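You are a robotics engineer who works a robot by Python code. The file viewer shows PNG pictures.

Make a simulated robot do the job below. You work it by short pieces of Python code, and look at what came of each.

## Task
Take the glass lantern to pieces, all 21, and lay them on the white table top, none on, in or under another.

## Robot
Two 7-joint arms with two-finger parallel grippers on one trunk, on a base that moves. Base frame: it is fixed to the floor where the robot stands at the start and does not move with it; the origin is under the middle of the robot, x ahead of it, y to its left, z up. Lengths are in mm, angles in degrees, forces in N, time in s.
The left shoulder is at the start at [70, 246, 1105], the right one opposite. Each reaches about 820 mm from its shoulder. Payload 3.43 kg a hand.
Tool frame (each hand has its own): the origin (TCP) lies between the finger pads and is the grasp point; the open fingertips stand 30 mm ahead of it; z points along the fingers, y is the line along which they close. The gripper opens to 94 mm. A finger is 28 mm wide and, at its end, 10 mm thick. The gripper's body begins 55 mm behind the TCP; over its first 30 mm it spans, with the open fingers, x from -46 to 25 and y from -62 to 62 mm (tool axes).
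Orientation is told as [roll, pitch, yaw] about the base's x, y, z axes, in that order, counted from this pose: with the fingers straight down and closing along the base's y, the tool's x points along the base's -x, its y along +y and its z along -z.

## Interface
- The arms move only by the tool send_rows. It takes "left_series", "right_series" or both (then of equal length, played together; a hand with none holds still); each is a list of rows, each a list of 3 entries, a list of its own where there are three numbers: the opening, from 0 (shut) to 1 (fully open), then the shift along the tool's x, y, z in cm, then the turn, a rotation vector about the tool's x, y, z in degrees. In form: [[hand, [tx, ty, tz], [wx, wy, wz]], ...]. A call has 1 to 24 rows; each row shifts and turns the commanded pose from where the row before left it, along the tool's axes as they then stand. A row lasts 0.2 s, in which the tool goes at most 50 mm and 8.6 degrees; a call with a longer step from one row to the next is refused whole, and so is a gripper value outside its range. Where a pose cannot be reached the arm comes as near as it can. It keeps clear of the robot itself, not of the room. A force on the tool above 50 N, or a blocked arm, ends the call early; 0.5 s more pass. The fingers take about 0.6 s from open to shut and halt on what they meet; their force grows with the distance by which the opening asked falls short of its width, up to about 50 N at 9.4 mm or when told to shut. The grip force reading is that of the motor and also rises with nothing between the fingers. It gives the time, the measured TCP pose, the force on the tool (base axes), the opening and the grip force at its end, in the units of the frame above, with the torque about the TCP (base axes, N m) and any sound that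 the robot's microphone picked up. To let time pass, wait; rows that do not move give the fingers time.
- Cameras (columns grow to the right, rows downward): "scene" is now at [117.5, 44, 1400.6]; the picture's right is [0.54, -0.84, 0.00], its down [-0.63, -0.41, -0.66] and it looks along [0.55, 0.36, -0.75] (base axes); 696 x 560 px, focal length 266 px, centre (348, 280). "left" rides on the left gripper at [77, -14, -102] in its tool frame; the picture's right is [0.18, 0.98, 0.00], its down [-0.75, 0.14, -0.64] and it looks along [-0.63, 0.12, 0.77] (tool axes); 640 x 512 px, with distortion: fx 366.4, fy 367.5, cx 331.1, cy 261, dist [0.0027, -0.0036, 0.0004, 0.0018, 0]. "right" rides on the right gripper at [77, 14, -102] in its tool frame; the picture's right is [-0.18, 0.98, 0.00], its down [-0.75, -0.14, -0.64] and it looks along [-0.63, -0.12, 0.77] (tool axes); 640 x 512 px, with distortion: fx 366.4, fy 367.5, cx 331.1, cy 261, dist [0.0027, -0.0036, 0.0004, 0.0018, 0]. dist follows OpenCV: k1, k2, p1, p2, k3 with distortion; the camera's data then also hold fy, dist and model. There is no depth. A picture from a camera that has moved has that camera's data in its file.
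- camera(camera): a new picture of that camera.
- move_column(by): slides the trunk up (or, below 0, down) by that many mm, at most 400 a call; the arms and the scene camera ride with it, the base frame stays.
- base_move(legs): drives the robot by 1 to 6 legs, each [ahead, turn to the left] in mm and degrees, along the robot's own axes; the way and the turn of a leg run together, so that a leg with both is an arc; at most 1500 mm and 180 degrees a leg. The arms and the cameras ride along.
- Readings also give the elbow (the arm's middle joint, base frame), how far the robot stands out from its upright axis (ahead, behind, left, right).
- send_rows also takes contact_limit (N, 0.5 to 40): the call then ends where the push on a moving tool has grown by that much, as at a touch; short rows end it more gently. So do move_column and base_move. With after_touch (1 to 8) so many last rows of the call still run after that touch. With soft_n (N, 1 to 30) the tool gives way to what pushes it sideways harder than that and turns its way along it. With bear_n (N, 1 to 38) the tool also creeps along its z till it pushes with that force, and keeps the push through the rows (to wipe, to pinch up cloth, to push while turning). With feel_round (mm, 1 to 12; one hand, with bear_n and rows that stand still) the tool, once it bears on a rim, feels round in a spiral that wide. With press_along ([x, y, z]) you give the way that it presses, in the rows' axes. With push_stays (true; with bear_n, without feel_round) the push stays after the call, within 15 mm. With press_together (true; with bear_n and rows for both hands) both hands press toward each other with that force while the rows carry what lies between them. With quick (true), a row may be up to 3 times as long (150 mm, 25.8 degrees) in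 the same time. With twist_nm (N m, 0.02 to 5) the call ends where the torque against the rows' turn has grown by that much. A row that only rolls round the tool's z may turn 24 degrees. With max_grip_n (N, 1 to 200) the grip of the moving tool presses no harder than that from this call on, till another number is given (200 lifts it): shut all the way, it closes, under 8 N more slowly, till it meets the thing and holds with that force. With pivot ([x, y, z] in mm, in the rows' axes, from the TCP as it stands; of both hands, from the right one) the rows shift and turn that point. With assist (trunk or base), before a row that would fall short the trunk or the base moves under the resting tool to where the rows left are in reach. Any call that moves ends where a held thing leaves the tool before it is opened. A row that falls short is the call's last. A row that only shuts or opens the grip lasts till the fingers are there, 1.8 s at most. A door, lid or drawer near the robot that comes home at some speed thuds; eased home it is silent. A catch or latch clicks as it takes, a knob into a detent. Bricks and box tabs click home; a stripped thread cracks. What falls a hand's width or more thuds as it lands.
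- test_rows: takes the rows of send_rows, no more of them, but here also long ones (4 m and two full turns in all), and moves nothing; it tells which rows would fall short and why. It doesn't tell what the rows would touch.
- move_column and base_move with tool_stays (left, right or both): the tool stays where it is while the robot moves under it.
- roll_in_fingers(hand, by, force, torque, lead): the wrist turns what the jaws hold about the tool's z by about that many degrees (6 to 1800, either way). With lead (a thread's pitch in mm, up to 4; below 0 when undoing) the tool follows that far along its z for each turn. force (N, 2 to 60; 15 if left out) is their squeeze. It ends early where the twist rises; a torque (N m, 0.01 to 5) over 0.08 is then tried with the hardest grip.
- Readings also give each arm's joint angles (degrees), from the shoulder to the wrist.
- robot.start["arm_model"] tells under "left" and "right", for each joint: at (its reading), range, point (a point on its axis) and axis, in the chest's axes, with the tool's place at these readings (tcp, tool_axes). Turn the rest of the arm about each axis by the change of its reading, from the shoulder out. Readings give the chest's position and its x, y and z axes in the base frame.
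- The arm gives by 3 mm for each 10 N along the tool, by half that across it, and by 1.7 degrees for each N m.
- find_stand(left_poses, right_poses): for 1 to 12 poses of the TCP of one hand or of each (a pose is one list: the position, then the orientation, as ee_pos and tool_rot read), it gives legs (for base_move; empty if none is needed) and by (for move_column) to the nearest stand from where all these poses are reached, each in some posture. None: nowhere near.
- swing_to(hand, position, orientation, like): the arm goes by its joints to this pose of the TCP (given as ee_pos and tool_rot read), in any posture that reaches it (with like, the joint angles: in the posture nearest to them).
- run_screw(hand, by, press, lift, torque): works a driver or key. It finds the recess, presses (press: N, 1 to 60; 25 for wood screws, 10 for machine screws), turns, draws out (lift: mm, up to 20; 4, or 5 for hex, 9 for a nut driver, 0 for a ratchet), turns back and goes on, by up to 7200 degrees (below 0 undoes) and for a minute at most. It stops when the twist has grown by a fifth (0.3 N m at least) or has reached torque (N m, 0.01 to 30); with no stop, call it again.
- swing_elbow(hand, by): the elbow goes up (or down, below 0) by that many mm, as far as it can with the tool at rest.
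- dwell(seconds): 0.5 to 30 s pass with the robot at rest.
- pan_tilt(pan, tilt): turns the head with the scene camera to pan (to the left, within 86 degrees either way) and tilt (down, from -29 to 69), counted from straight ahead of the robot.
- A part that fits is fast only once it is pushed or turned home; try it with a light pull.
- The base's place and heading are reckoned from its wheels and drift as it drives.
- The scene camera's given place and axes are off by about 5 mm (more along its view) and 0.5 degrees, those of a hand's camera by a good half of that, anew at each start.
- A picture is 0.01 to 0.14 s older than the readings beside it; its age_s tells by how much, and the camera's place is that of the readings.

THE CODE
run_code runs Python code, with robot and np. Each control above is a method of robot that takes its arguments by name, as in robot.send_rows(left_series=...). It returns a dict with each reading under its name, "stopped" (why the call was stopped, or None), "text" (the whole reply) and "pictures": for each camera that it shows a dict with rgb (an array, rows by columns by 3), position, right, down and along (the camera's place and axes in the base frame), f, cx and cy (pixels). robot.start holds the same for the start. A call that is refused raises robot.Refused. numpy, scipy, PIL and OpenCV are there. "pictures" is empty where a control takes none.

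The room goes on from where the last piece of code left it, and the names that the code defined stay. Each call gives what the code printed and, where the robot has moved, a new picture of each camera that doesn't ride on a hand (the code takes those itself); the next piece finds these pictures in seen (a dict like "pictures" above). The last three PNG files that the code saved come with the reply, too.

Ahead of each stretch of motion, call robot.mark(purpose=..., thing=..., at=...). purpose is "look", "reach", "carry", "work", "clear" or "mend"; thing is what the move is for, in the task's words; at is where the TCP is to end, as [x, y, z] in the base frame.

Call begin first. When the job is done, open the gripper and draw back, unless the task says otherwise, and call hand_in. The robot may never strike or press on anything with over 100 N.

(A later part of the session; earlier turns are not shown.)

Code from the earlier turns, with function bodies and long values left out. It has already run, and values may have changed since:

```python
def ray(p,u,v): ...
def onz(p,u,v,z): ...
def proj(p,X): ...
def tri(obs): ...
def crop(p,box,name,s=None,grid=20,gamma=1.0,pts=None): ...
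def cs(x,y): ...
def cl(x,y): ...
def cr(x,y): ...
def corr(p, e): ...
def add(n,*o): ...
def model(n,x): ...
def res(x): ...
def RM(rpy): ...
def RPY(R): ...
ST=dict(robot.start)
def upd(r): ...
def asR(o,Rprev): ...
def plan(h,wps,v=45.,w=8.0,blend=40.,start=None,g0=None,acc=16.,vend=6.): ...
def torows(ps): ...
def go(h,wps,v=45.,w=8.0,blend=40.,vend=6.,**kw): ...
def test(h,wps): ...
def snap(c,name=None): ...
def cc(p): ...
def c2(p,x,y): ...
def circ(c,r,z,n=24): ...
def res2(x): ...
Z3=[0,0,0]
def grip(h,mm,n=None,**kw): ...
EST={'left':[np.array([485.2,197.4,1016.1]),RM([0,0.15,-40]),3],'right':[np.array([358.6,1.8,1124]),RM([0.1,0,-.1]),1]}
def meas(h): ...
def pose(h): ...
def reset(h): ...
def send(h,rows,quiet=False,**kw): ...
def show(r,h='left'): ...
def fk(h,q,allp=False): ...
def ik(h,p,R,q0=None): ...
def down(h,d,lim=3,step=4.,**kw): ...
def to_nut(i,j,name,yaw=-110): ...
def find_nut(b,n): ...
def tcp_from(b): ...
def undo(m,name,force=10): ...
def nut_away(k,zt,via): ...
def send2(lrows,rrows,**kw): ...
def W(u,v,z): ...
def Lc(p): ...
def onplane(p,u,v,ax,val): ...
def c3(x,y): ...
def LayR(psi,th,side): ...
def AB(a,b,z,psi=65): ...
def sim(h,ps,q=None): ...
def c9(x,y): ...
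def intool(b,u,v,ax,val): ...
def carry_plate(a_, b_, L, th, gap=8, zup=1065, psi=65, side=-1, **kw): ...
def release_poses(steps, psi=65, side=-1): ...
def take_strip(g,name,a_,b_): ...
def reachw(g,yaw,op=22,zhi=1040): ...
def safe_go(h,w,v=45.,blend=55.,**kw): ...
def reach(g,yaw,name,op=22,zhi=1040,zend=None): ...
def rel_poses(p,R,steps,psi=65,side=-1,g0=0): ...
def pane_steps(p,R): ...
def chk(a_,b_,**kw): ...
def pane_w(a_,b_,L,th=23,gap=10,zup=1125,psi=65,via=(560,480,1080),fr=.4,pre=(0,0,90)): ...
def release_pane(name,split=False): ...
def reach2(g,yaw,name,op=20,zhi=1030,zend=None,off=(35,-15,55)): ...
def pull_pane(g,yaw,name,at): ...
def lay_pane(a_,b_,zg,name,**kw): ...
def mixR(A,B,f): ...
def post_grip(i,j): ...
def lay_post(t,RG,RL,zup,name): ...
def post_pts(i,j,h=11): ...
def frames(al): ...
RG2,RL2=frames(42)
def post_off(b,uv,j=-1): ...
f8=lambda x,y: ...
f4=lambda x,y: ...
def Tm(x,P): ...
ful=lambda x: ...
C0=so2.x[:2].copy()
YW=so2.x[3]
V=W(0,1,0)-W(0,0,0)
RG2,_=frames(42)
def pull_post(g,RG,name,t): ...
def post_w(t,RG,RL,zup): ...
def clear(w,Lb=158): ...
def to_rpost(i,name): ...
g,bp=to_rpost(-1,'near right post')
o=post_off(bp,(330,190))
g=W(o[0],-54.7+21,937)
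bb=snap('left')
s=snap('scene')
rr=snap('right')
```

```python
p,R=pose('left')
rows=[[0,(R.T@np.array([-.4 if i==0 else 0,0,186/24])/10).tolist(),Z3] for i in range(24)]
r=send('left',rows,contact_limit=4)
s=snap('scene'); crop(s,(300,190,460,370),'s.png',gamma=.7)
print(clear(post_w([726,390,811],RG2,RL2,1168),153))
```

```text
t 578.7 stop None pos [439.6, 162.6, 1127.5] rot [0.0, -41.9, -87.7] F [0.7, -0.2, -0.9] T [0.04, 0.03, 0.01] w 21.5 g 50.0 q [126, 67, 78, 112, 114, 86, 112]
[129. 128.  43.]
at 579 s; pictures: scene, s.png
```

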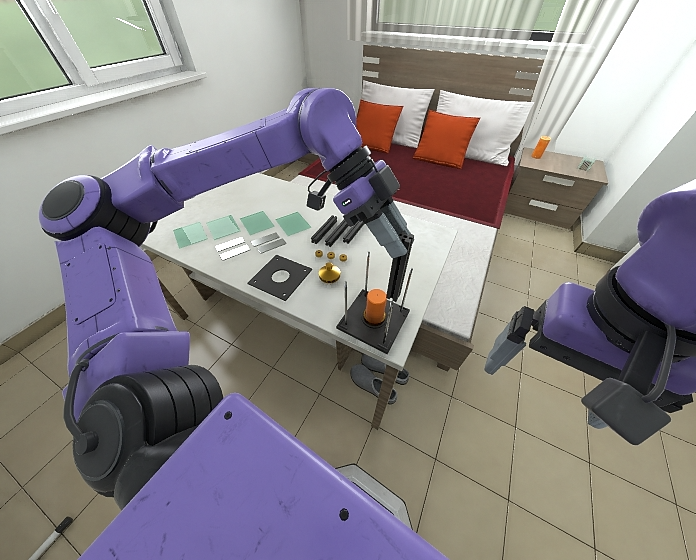

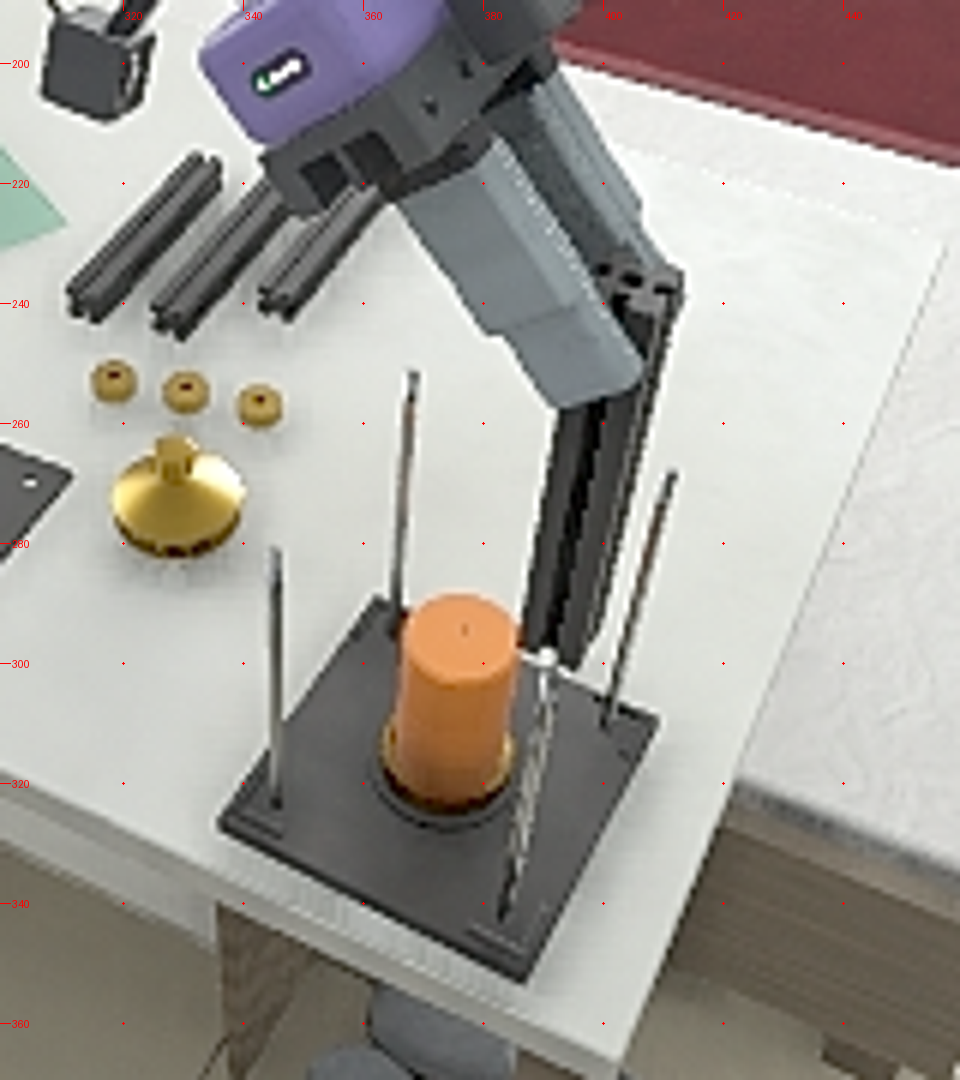

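```python
bl=lay_post([726,390,811],RG2,RL2,1172,'near right post')
s=snap('scene'); crop(cc(s),(320,240,440,360),'s.png',gamma=.6,grid=10,pts=circ(C0,25,884)+circ(C0,31,803)+[W(54.7*i,54.7*j,z) for i in(-1,1) for j in(-1,1) for z in(788,963)])
rr=snap('right');crop(cc(rr),(500,90,640,240),'r.png',gamma=.6,grid=10,pts=circ(C0,25,884)+circ(C0,31,803)+[W(54.7*i,54.7*j,z) for i in(-1,1) for j in(-1,1) for z in(788,963)])
print(ST['chest position'])
```

```text
(array([90., 47., 62., 67., 51., 28., 49.]), array([12.1,  0. ]))
t 583.4 stop None pos [724.1, 389.0, 820.4] rot [0.1, 47.9, -174.7] F [-0.3, -1.4, -2.0] T [-0.03, 0.11, -0.01] w 21.5 g 50.1 q [90, 47, 62, 68, 51, 29, 49]
t 585.3 stop stopped in row 7 (left hand): the force on the tool changed by as much as was asked; the commanded pose now lies on the row's line, as far along as the tool got pos [722.5, 389.8, 809.3] rot [0.1, 47.9, -174.8] F [-0.7, -0.7, 0.1] T [0.05, 0.09, -0.01] w 21.5 g 50.0 q [88, 47, 62, 66, 50, 28, 50]
    ["stopped in row 7 (left hand): the force on the tool changed by as much as was asked; the commanded pose now lies on the row's line, as far along as the tool got"]
t 585.8 stop None pos [722.5, 389.8, 809.3] rot [0.0, 47.9, -174.8] F [0.1, -0.2, 0.1] T [0.02, 0.05, 0.0] w 33.7 g 0.0 q [88, 47, 62, 67, 50, 28, 50]
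    ['left_mean force: [0.06, 0.0, 0.69]']
[-0.0, 0.6, 1102.7]
at 586 s; pictures: scene, l.png, s.png, r.png
```

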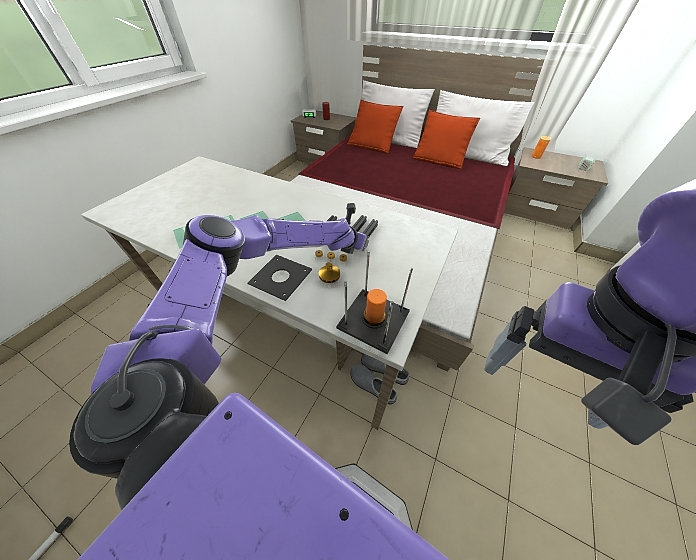

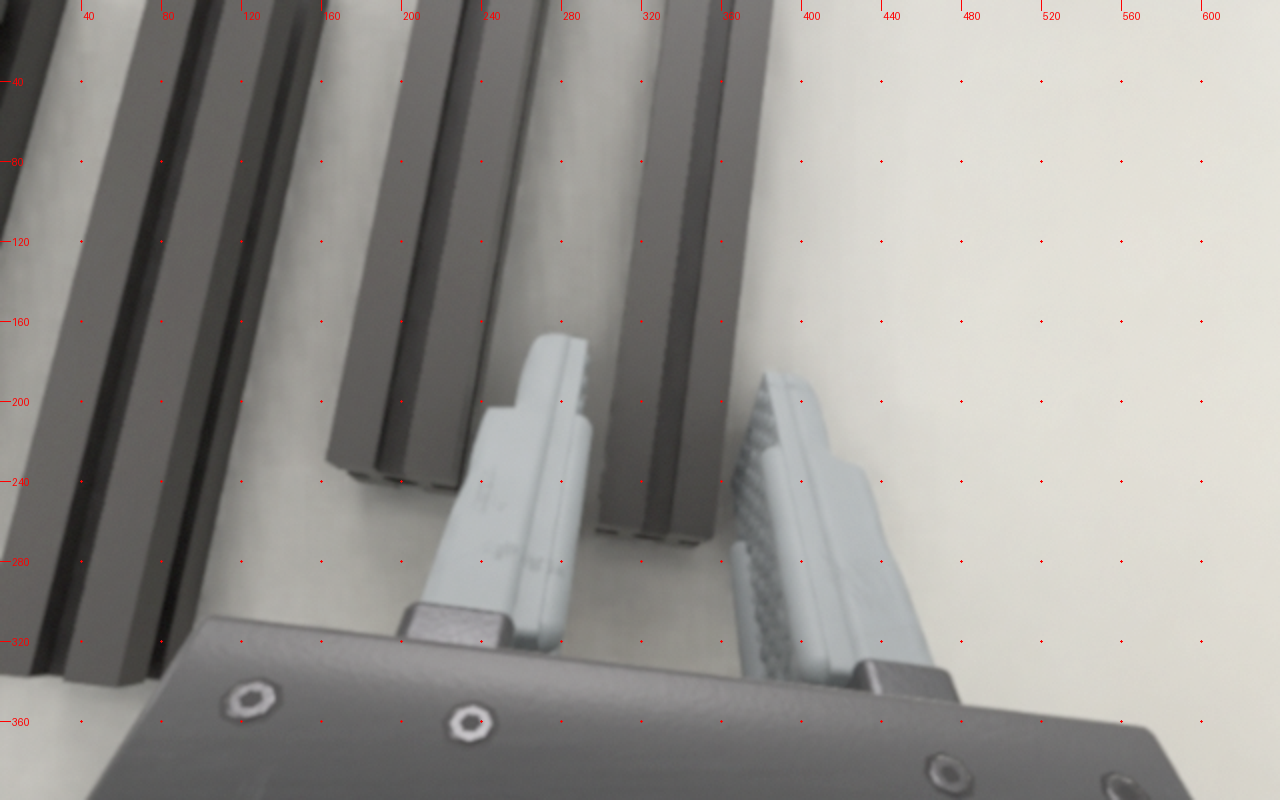

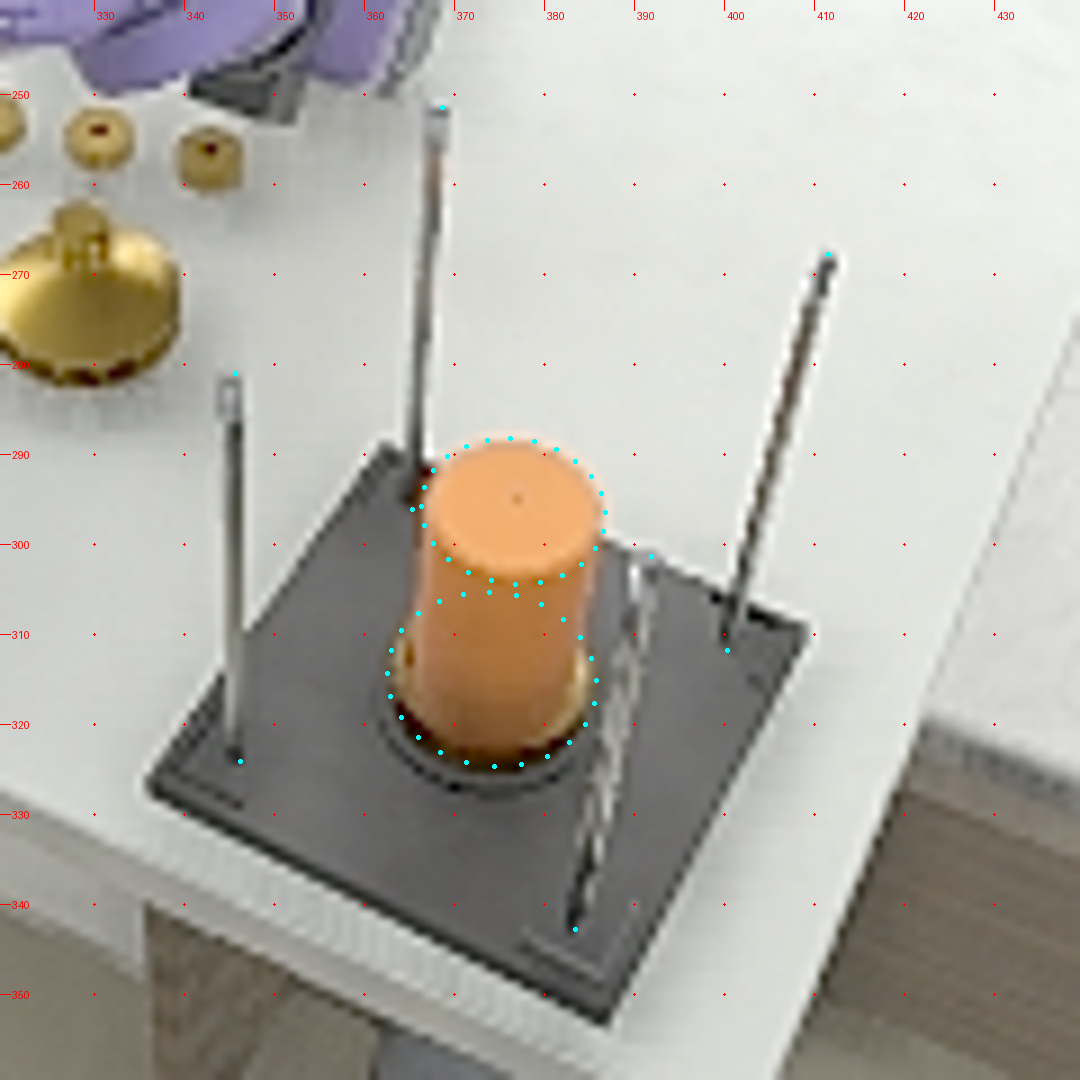

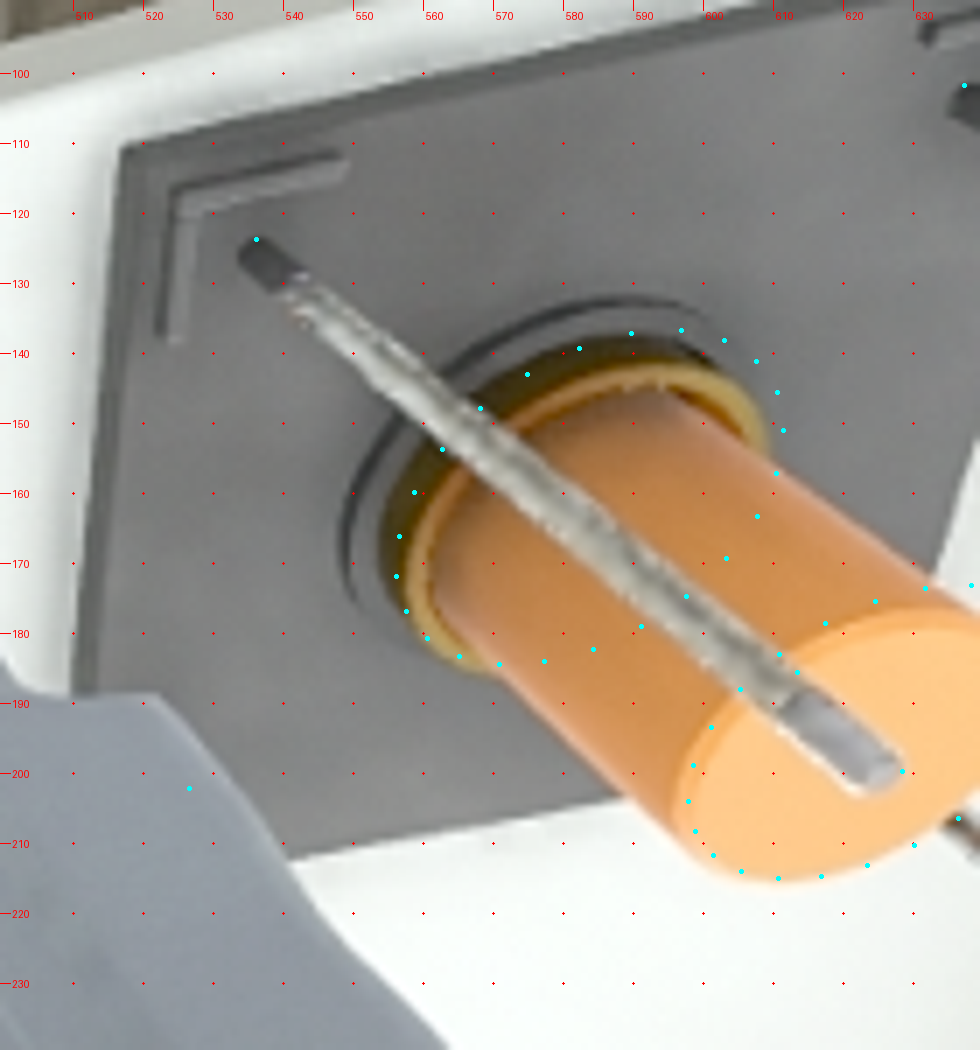

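```python
p,R=pose('left');RV=RM([0,0,YW-90]);c=W(0,0,975)
w=[(p+[-25,5,95],R,None),([600,330,1050],mixR(R,RV,.65),None),(c+[0,0,80],RV,68),(c,RV,68)]
print(sim('left',plan('left',w)),clear(w,0))
robot.mark(purpose='reach',thing='candle',at=W(0,0,888).tolist())
r=safe_go('left',w,blend=40);bc=snap('left')
RODS=[W(54.7*i,54.7*j,z) for i in(-1,1) for j in(-1,1) for z in(788,963)]
crop(cc(bc),(0,0,640,400),'l.png',gamma=.6,s=2,grid=40,pts=circ(C0,24,883)+circ(C0,29.5,805)+RODS);print(tcp_from(bc),pose('left')[0])
```

```text
(array([115.,  49.,  71., 105.,  73., 104., 113.]), array([9.6, 0. ])) [127. 127.  65.]
t 590.3 stop None pos [490.4, 199.9, 974.5] rot [-0.1, 0.1, -87.7] F [-0.3, 0.4, 0.6] T [0.01, 0.02, -0.01] w 67.6 g 0.2 q [116, 49, 70, 105, 74, 103, 112]
(array([491.1, 198.5, 976. ]), array([-4.000e-02, -7.000e-02, -8.768e+01])) [490.17214438 199.09740573 974.83333333]
at 590 s; pictures: scene, l.png
```

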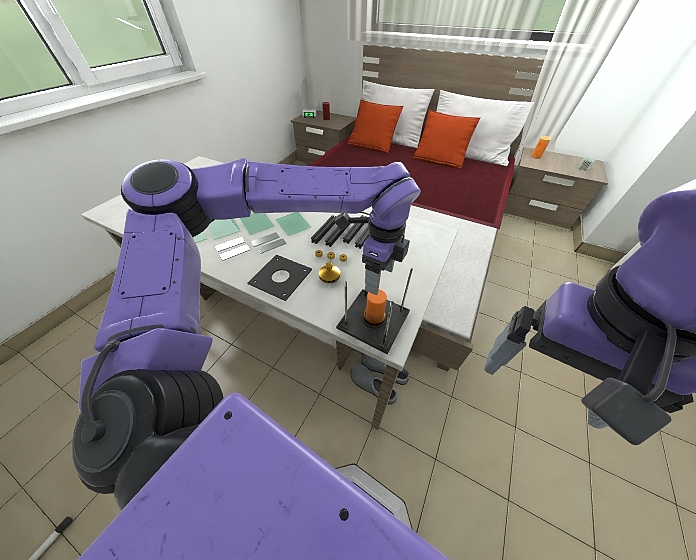

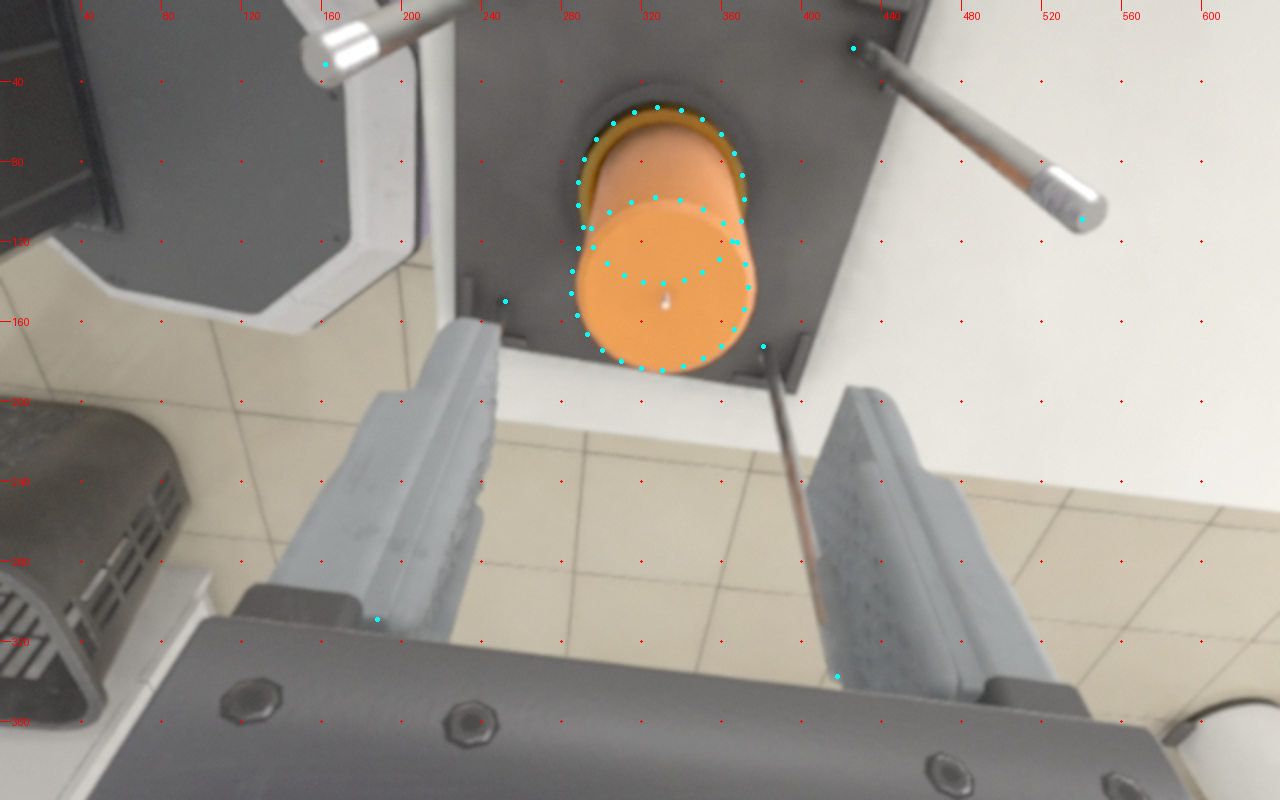

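```python
r=go('left',[([491,198.8,888],RV,64)],v=28);assert not r['stopped']
r=grip('left',43)
robot.mark(purpose='carry',thing='candle',at=[592,545,877])
r=down('left',-26,5,step=3.5)
bc=snap('left');crop(bc,(0,0,640,400),'l.png',gamma=.6,s=2,grid=40)
rr=snap('right');crop(rr,(500,90,640,260),'r.png',gamma=.6,grid=10)
s=snap('scene'); crop(s,(320,220,440,360),'s.png',gamma=.6,grid=10)
```

```text
t 591.8 stop None pos [492.1, 197.9, 889.7] rot [-0.1, 0.1, -87.7] F [0.1, -0.6, -0.2] T [-0.02, -0.02, -0.02] w 64.4 g 0.0 q [105, 49, 68, 106, 69, 93, 119]
t 592.3 stop None pos [492.1, 197.9, 889.6] rot [-0.1, 0.1, -87.7] F [-0.8, 0.0, 0.2] T [-0.04, -0.05, 0.01] w 47.1 g 24.6 q [105, 49, 68, 106, 69, 93, 119]
    ['left_mean force: [-0.28, -0.1, 0.07]']
t 594.4 stop None pos [492.6, 199.2, 915.0] rot [-0.1, 0.1, -87.7] F [0.0, 0.3, -1.9] T [0.02, -0.02, 0.02] w 47.1 g 24.1 q [108, 49, 69, 106, 71, 96, 117]
at 594 s; pictures: scene, l.png, r.png, s.png
```

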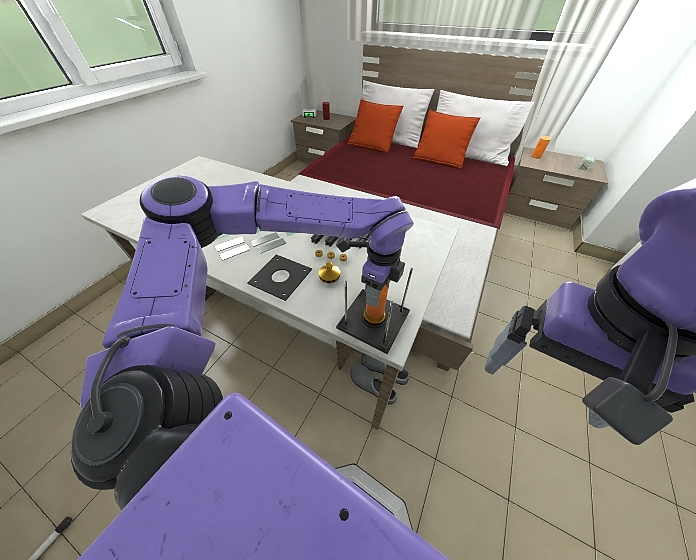

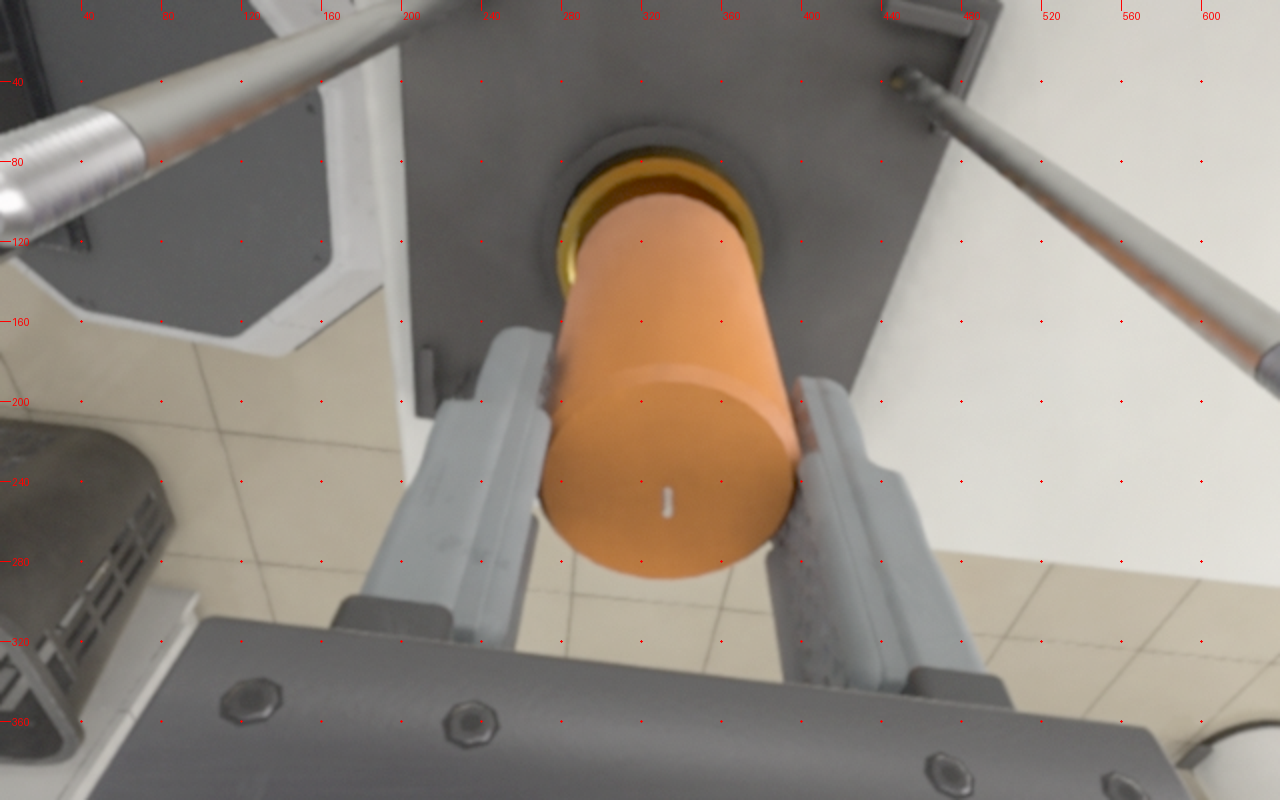

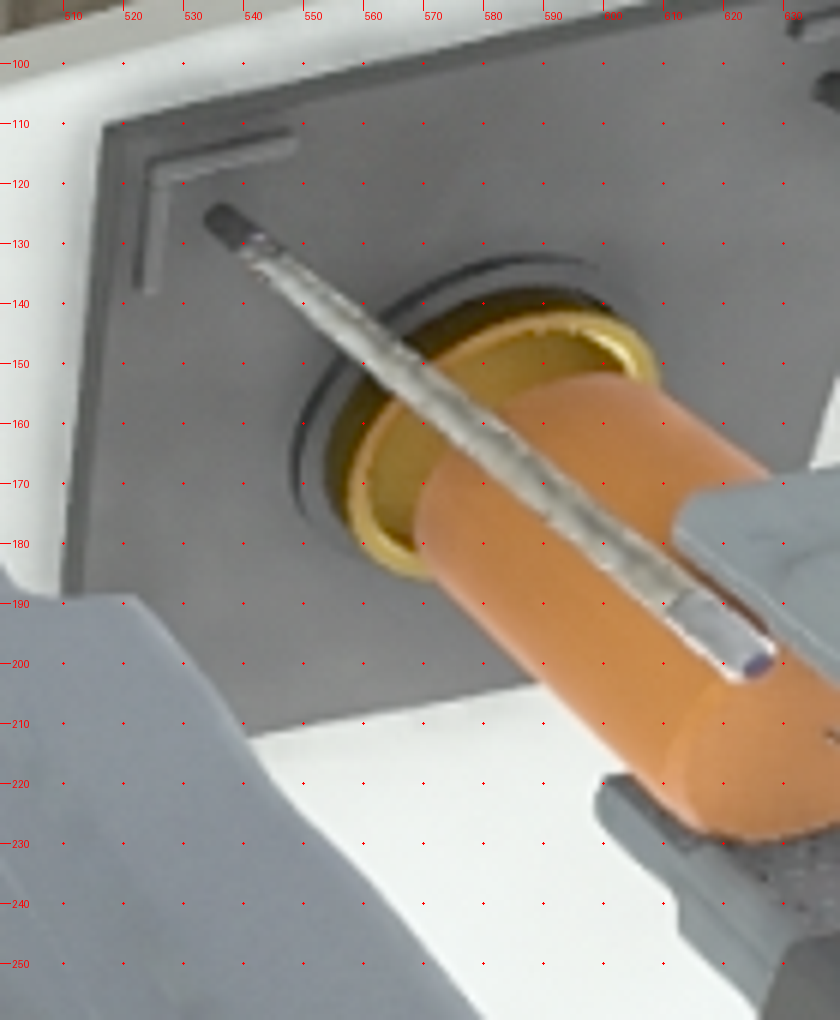

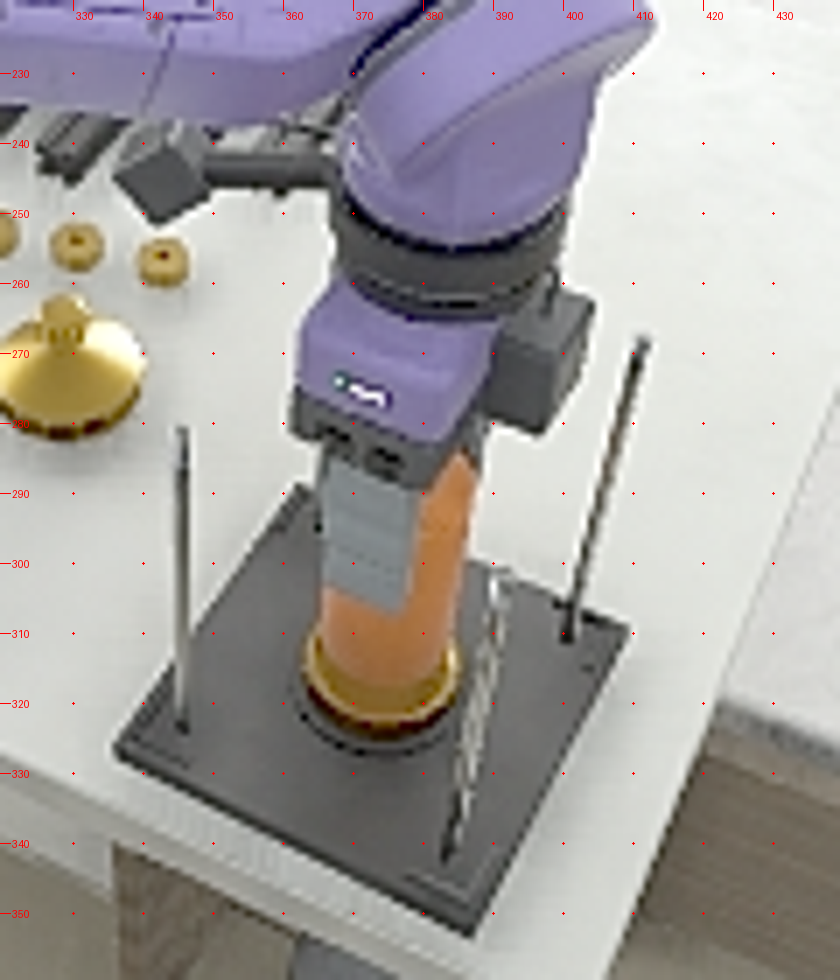

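```python
p,R=pose('left')
w=[([p[0],p[1],1095],RV,None),([500,340,1085],RV,None),([590,543,990],-80,None),([592,545,888],-80,None)]
r=safe_go('left',w,blend=50);assert not r['stopped']
r=down('left',20,3,step=3)
bc=snap('left');crop(bc,(0,0,640,400),'l.png',gamma=.7,s=2,grid=40)
rr=snap('right');crop(cc(rr),(520,110,640,220),'r.png',gamma=.6,grid=10)
s=snap('scene'); crop(s,(270,200,440,360),'s.png',gamma=.6,grid=10)
```

```text
t 598.6 stop None pos [593.1, 545.0, 886.6] rot [-0.1, 0.1, -80.0] F [0.7, 0.0, -2.1] T [-0.01, 0.02, 0.02] w 47.1 g 24.6 q [100, 51, 60, 43, 81, 96, 60]
t 600.5 stop stopped in row 7 (left hand): the force on the tool changed by as much as was asked; the commanded pose now lies on the row's line, as far along as the tool got pos [593.7, 545.9, 871.9] rot [-0.1, 0.1, -80.0] F [0.0, 0.1, -1.6] T [0.01, 0.02, -0.01] w 47.1 g 24.6 q [98, 50, 61, 42, 82, 94, 60]
    ["stopped in row 7 (left hand): the force on the tool changed by as much as was asked; the commanded pose now lies on the row's line, as far along as the tool got"]
at 601 s; pictures: scene, l.png, r.png, s.png
```

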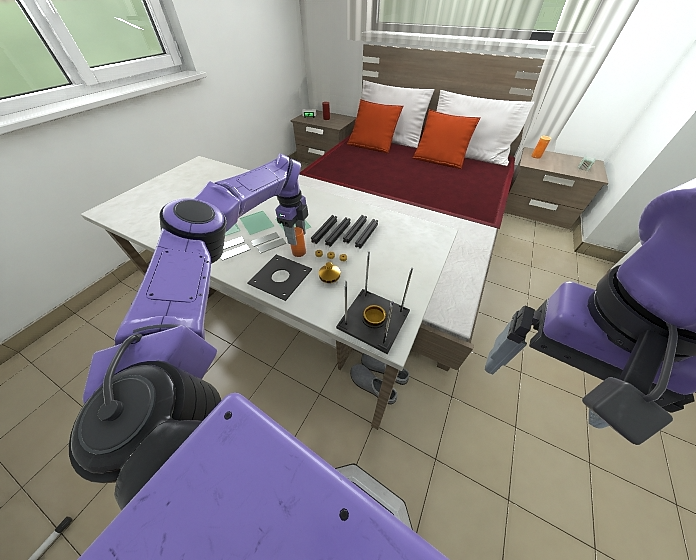

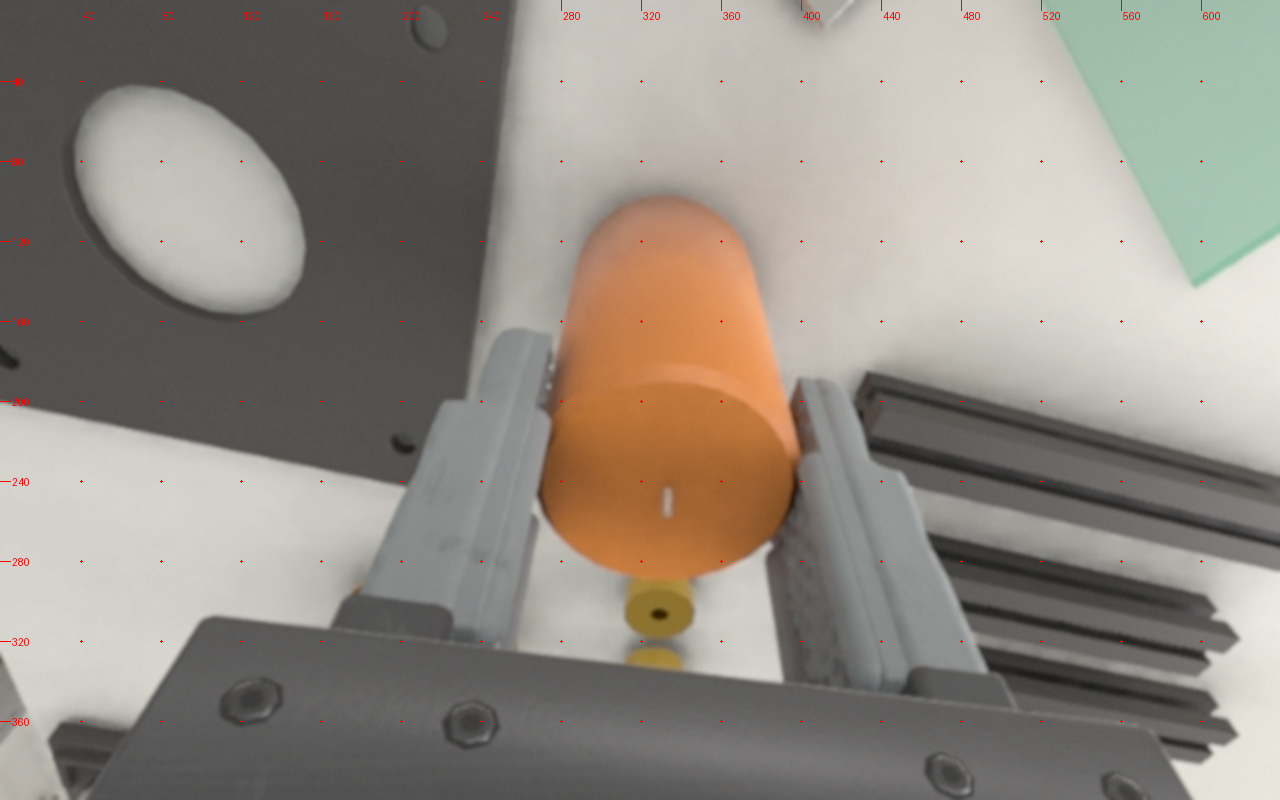

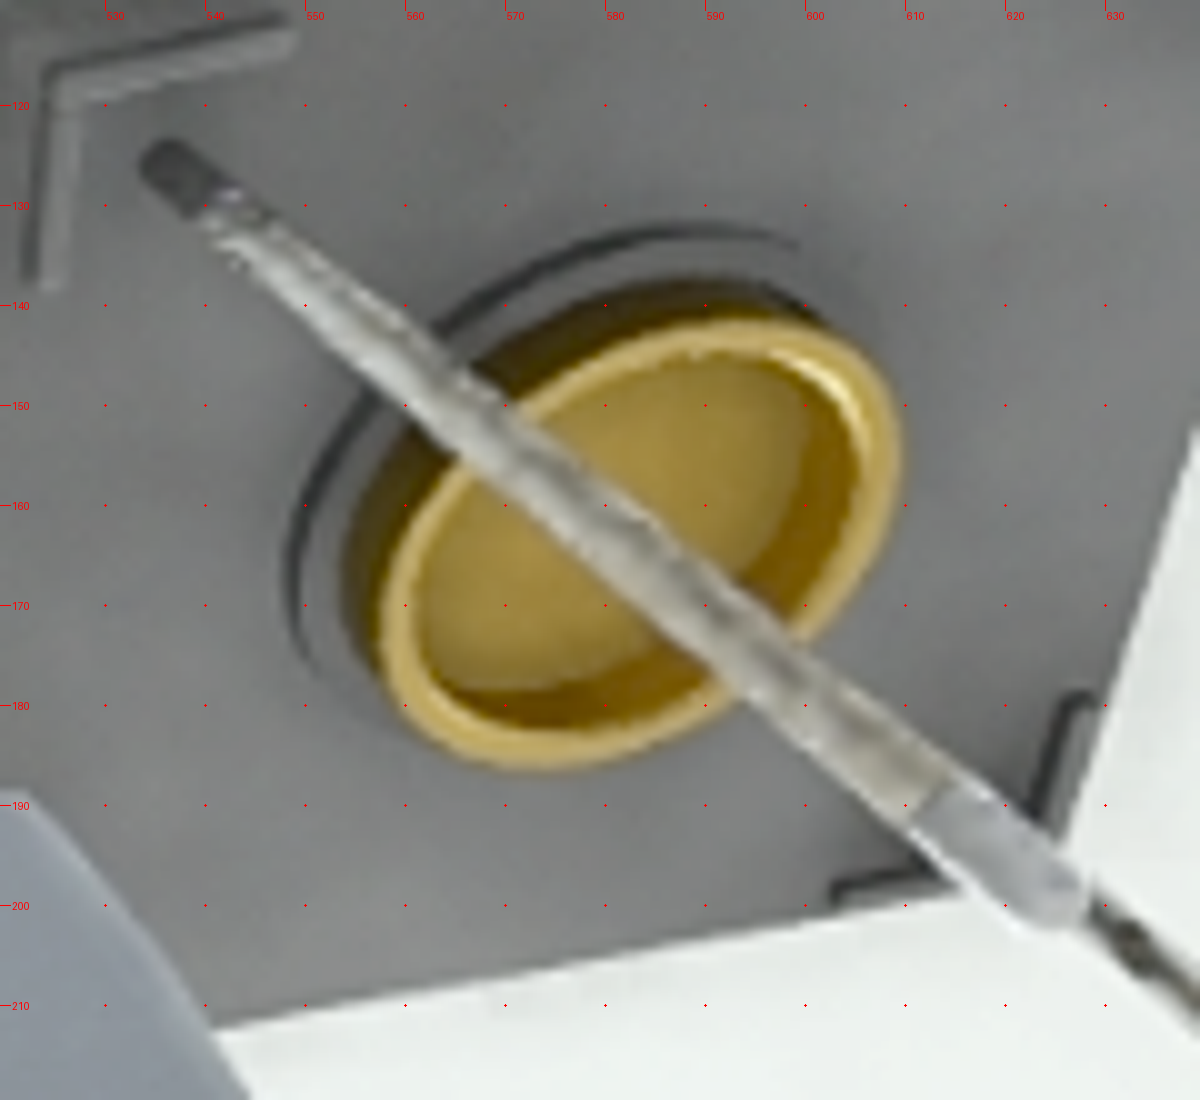

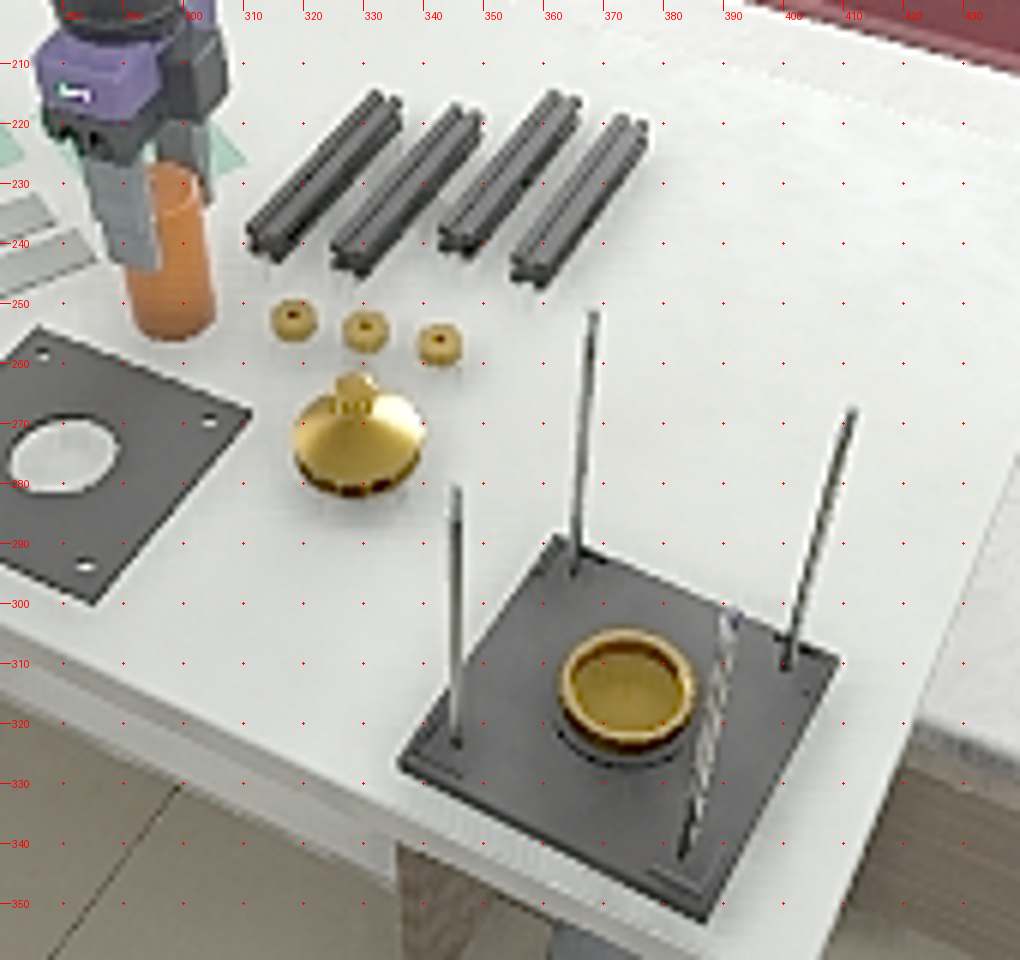

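```python
p,R=pose('left')
robot.mark(purpose='clear',thing='candle',at=[p[0],p[1],980])
grip('left',74,quiet=True)
c=np.array([490.8,198.7,900])
w=[([p[0]-2,p[1]-1,985],R,None),([520,340,1045],RV,None),(c+[0,0,145],RV,None),(c,RV,None)]
robot.mark(purpose='reach',thing='candle cup',at=[491,199,827])
r=safe_go('left',w,blend=45)
bc=snap('left');crop(cc(bc),(200,40,460,240),'l.png',gamma=.6,grid=20,pts=circ(C0,29.5,807)+RODS);print(tcp_from(bc),pose('left')[0],r['left_elbow'])
s=snap('scene'); crop(s,(300,170,440,360),'s.png',gamma=.6,grid=10)
rr2=snap('right');crop(rr2,(440,90,640,400),'r.png',gamma=.6,grid=20)
```

```text
t 604.9 stop None pos [489.7, 196.9, 901.3] rot [0.3, -0.1, -87.8] F [-0.3, -0.7, 0.4] T [-0.01, 0.02, 0.01] w 74.5 g 0.1 q [110, 49, 65, 107, 72, 92, 119]
(array([491. , 198.4, 900.2]), array([ 3.400e-01, -7.000e-02, -8.774e+01])) [490.43333333 198.1        900.43333333] [271.2, 447.0, 1162.3]
at 605 s; pictures: scene, l.png, s.png, r.png
```

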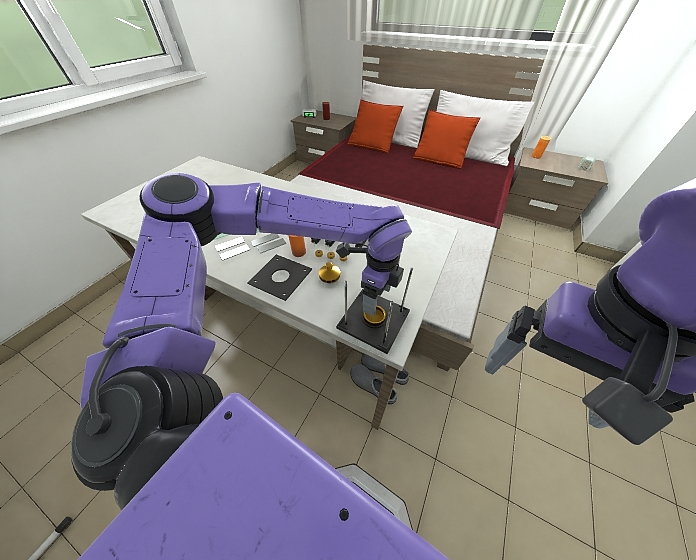

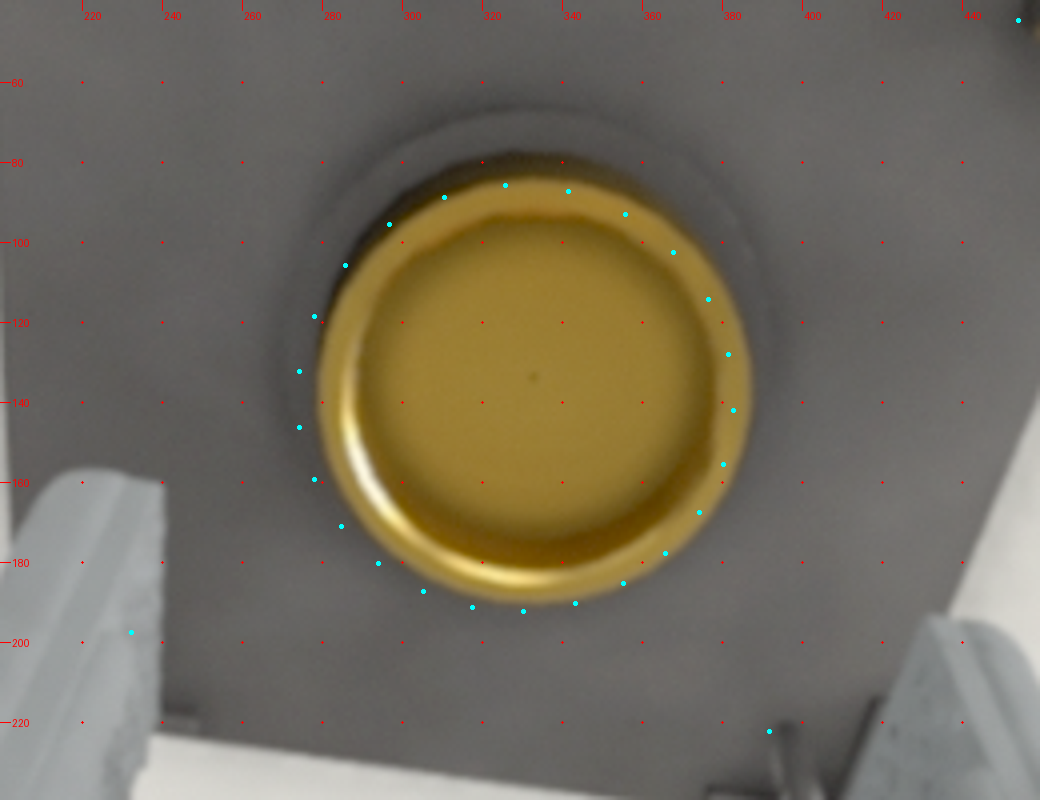

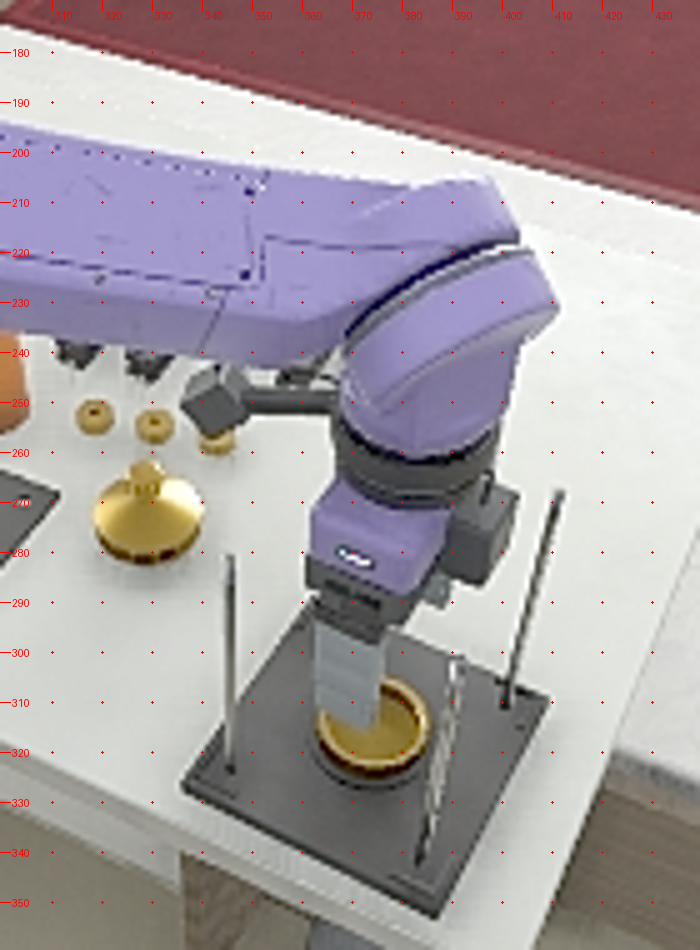

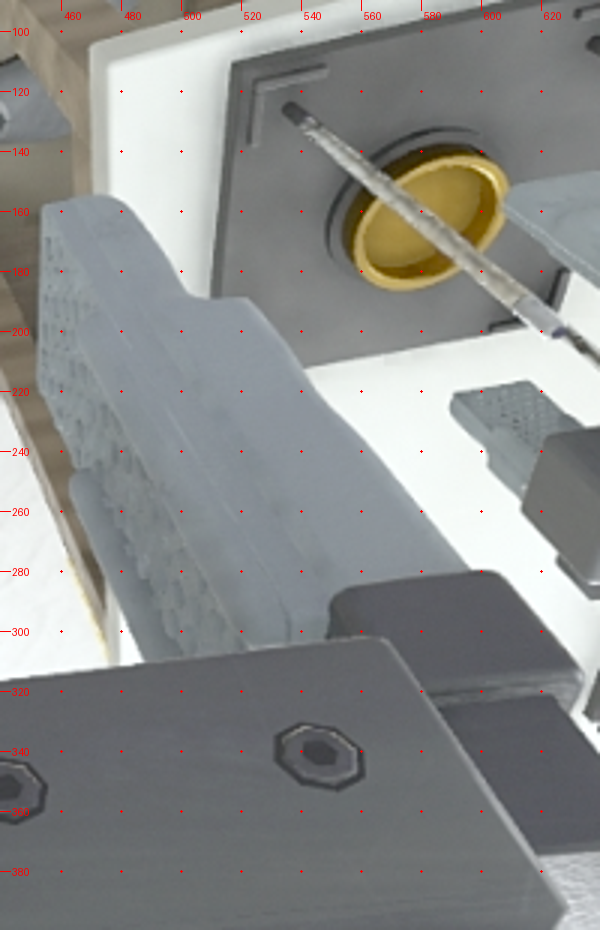

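```python
r=go('left',[([491.7,199.2,825.5],RV,None)],v=12,contact_limit=4)
assert not r['stopped'] or r['left_ee_pos'][2]<830
r=grip('left',53)
robot.mark(purpose='carry',thing='candle cup',at=[452,368,817])
r=down('left',-18,4,step=2.5)
bc=snap('left');crop(bc,(0,0,640,400),'l.png',gamma=.6,s=2,grid=40)
rr=snap('right');crop(rr,(500,90,640,260),'r.png',gamma=.6,grid=10)
```

```text
t 608.3 stop None pos [489.3, 199.1, 826.1] rot [0.2, -0.1, -87.8] F [0.3, 0.5, -0.8] T [0.01, 0.02, 0.01] w 74.5 g 0.0 q [100, 47, 64, 104, 68, 83, 123]
t 608.8 stop None pos [489.7, 199.7, 825.4] rot [0.2, -0.1, -87.8] F [-3.9, -0.1, 0.2] T [0.02, 0.03, -0.01] w 67.5 g 49.9 q [100, 47, 64, 104, 68, 83, 123]
    ['left_mean force: [-1.7, 0.19, 0.04]']
t 610.0 stop stopped in row 3 (left hand): the force on the tool changed by as much as was asked; the commanded pose now lies on the row's line, as far along as the tool got pos [489.0, 199.6, 827.8] rot [0.0, -0.1, -87.9] F [-0.4, 1.2, 5.4] T [0.01, 0.04, 0.02] w 57.5 g 20.7 q [100, 47, 64, 104, 68, 84, 123]
    ["stopped in row 3 (left hand): the force on the tool changed by as much as was asked; the commanded pose now lies on the row's line, as far along as the tool got"]
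at 610 s; pictures: scene, l.png, r.png
```

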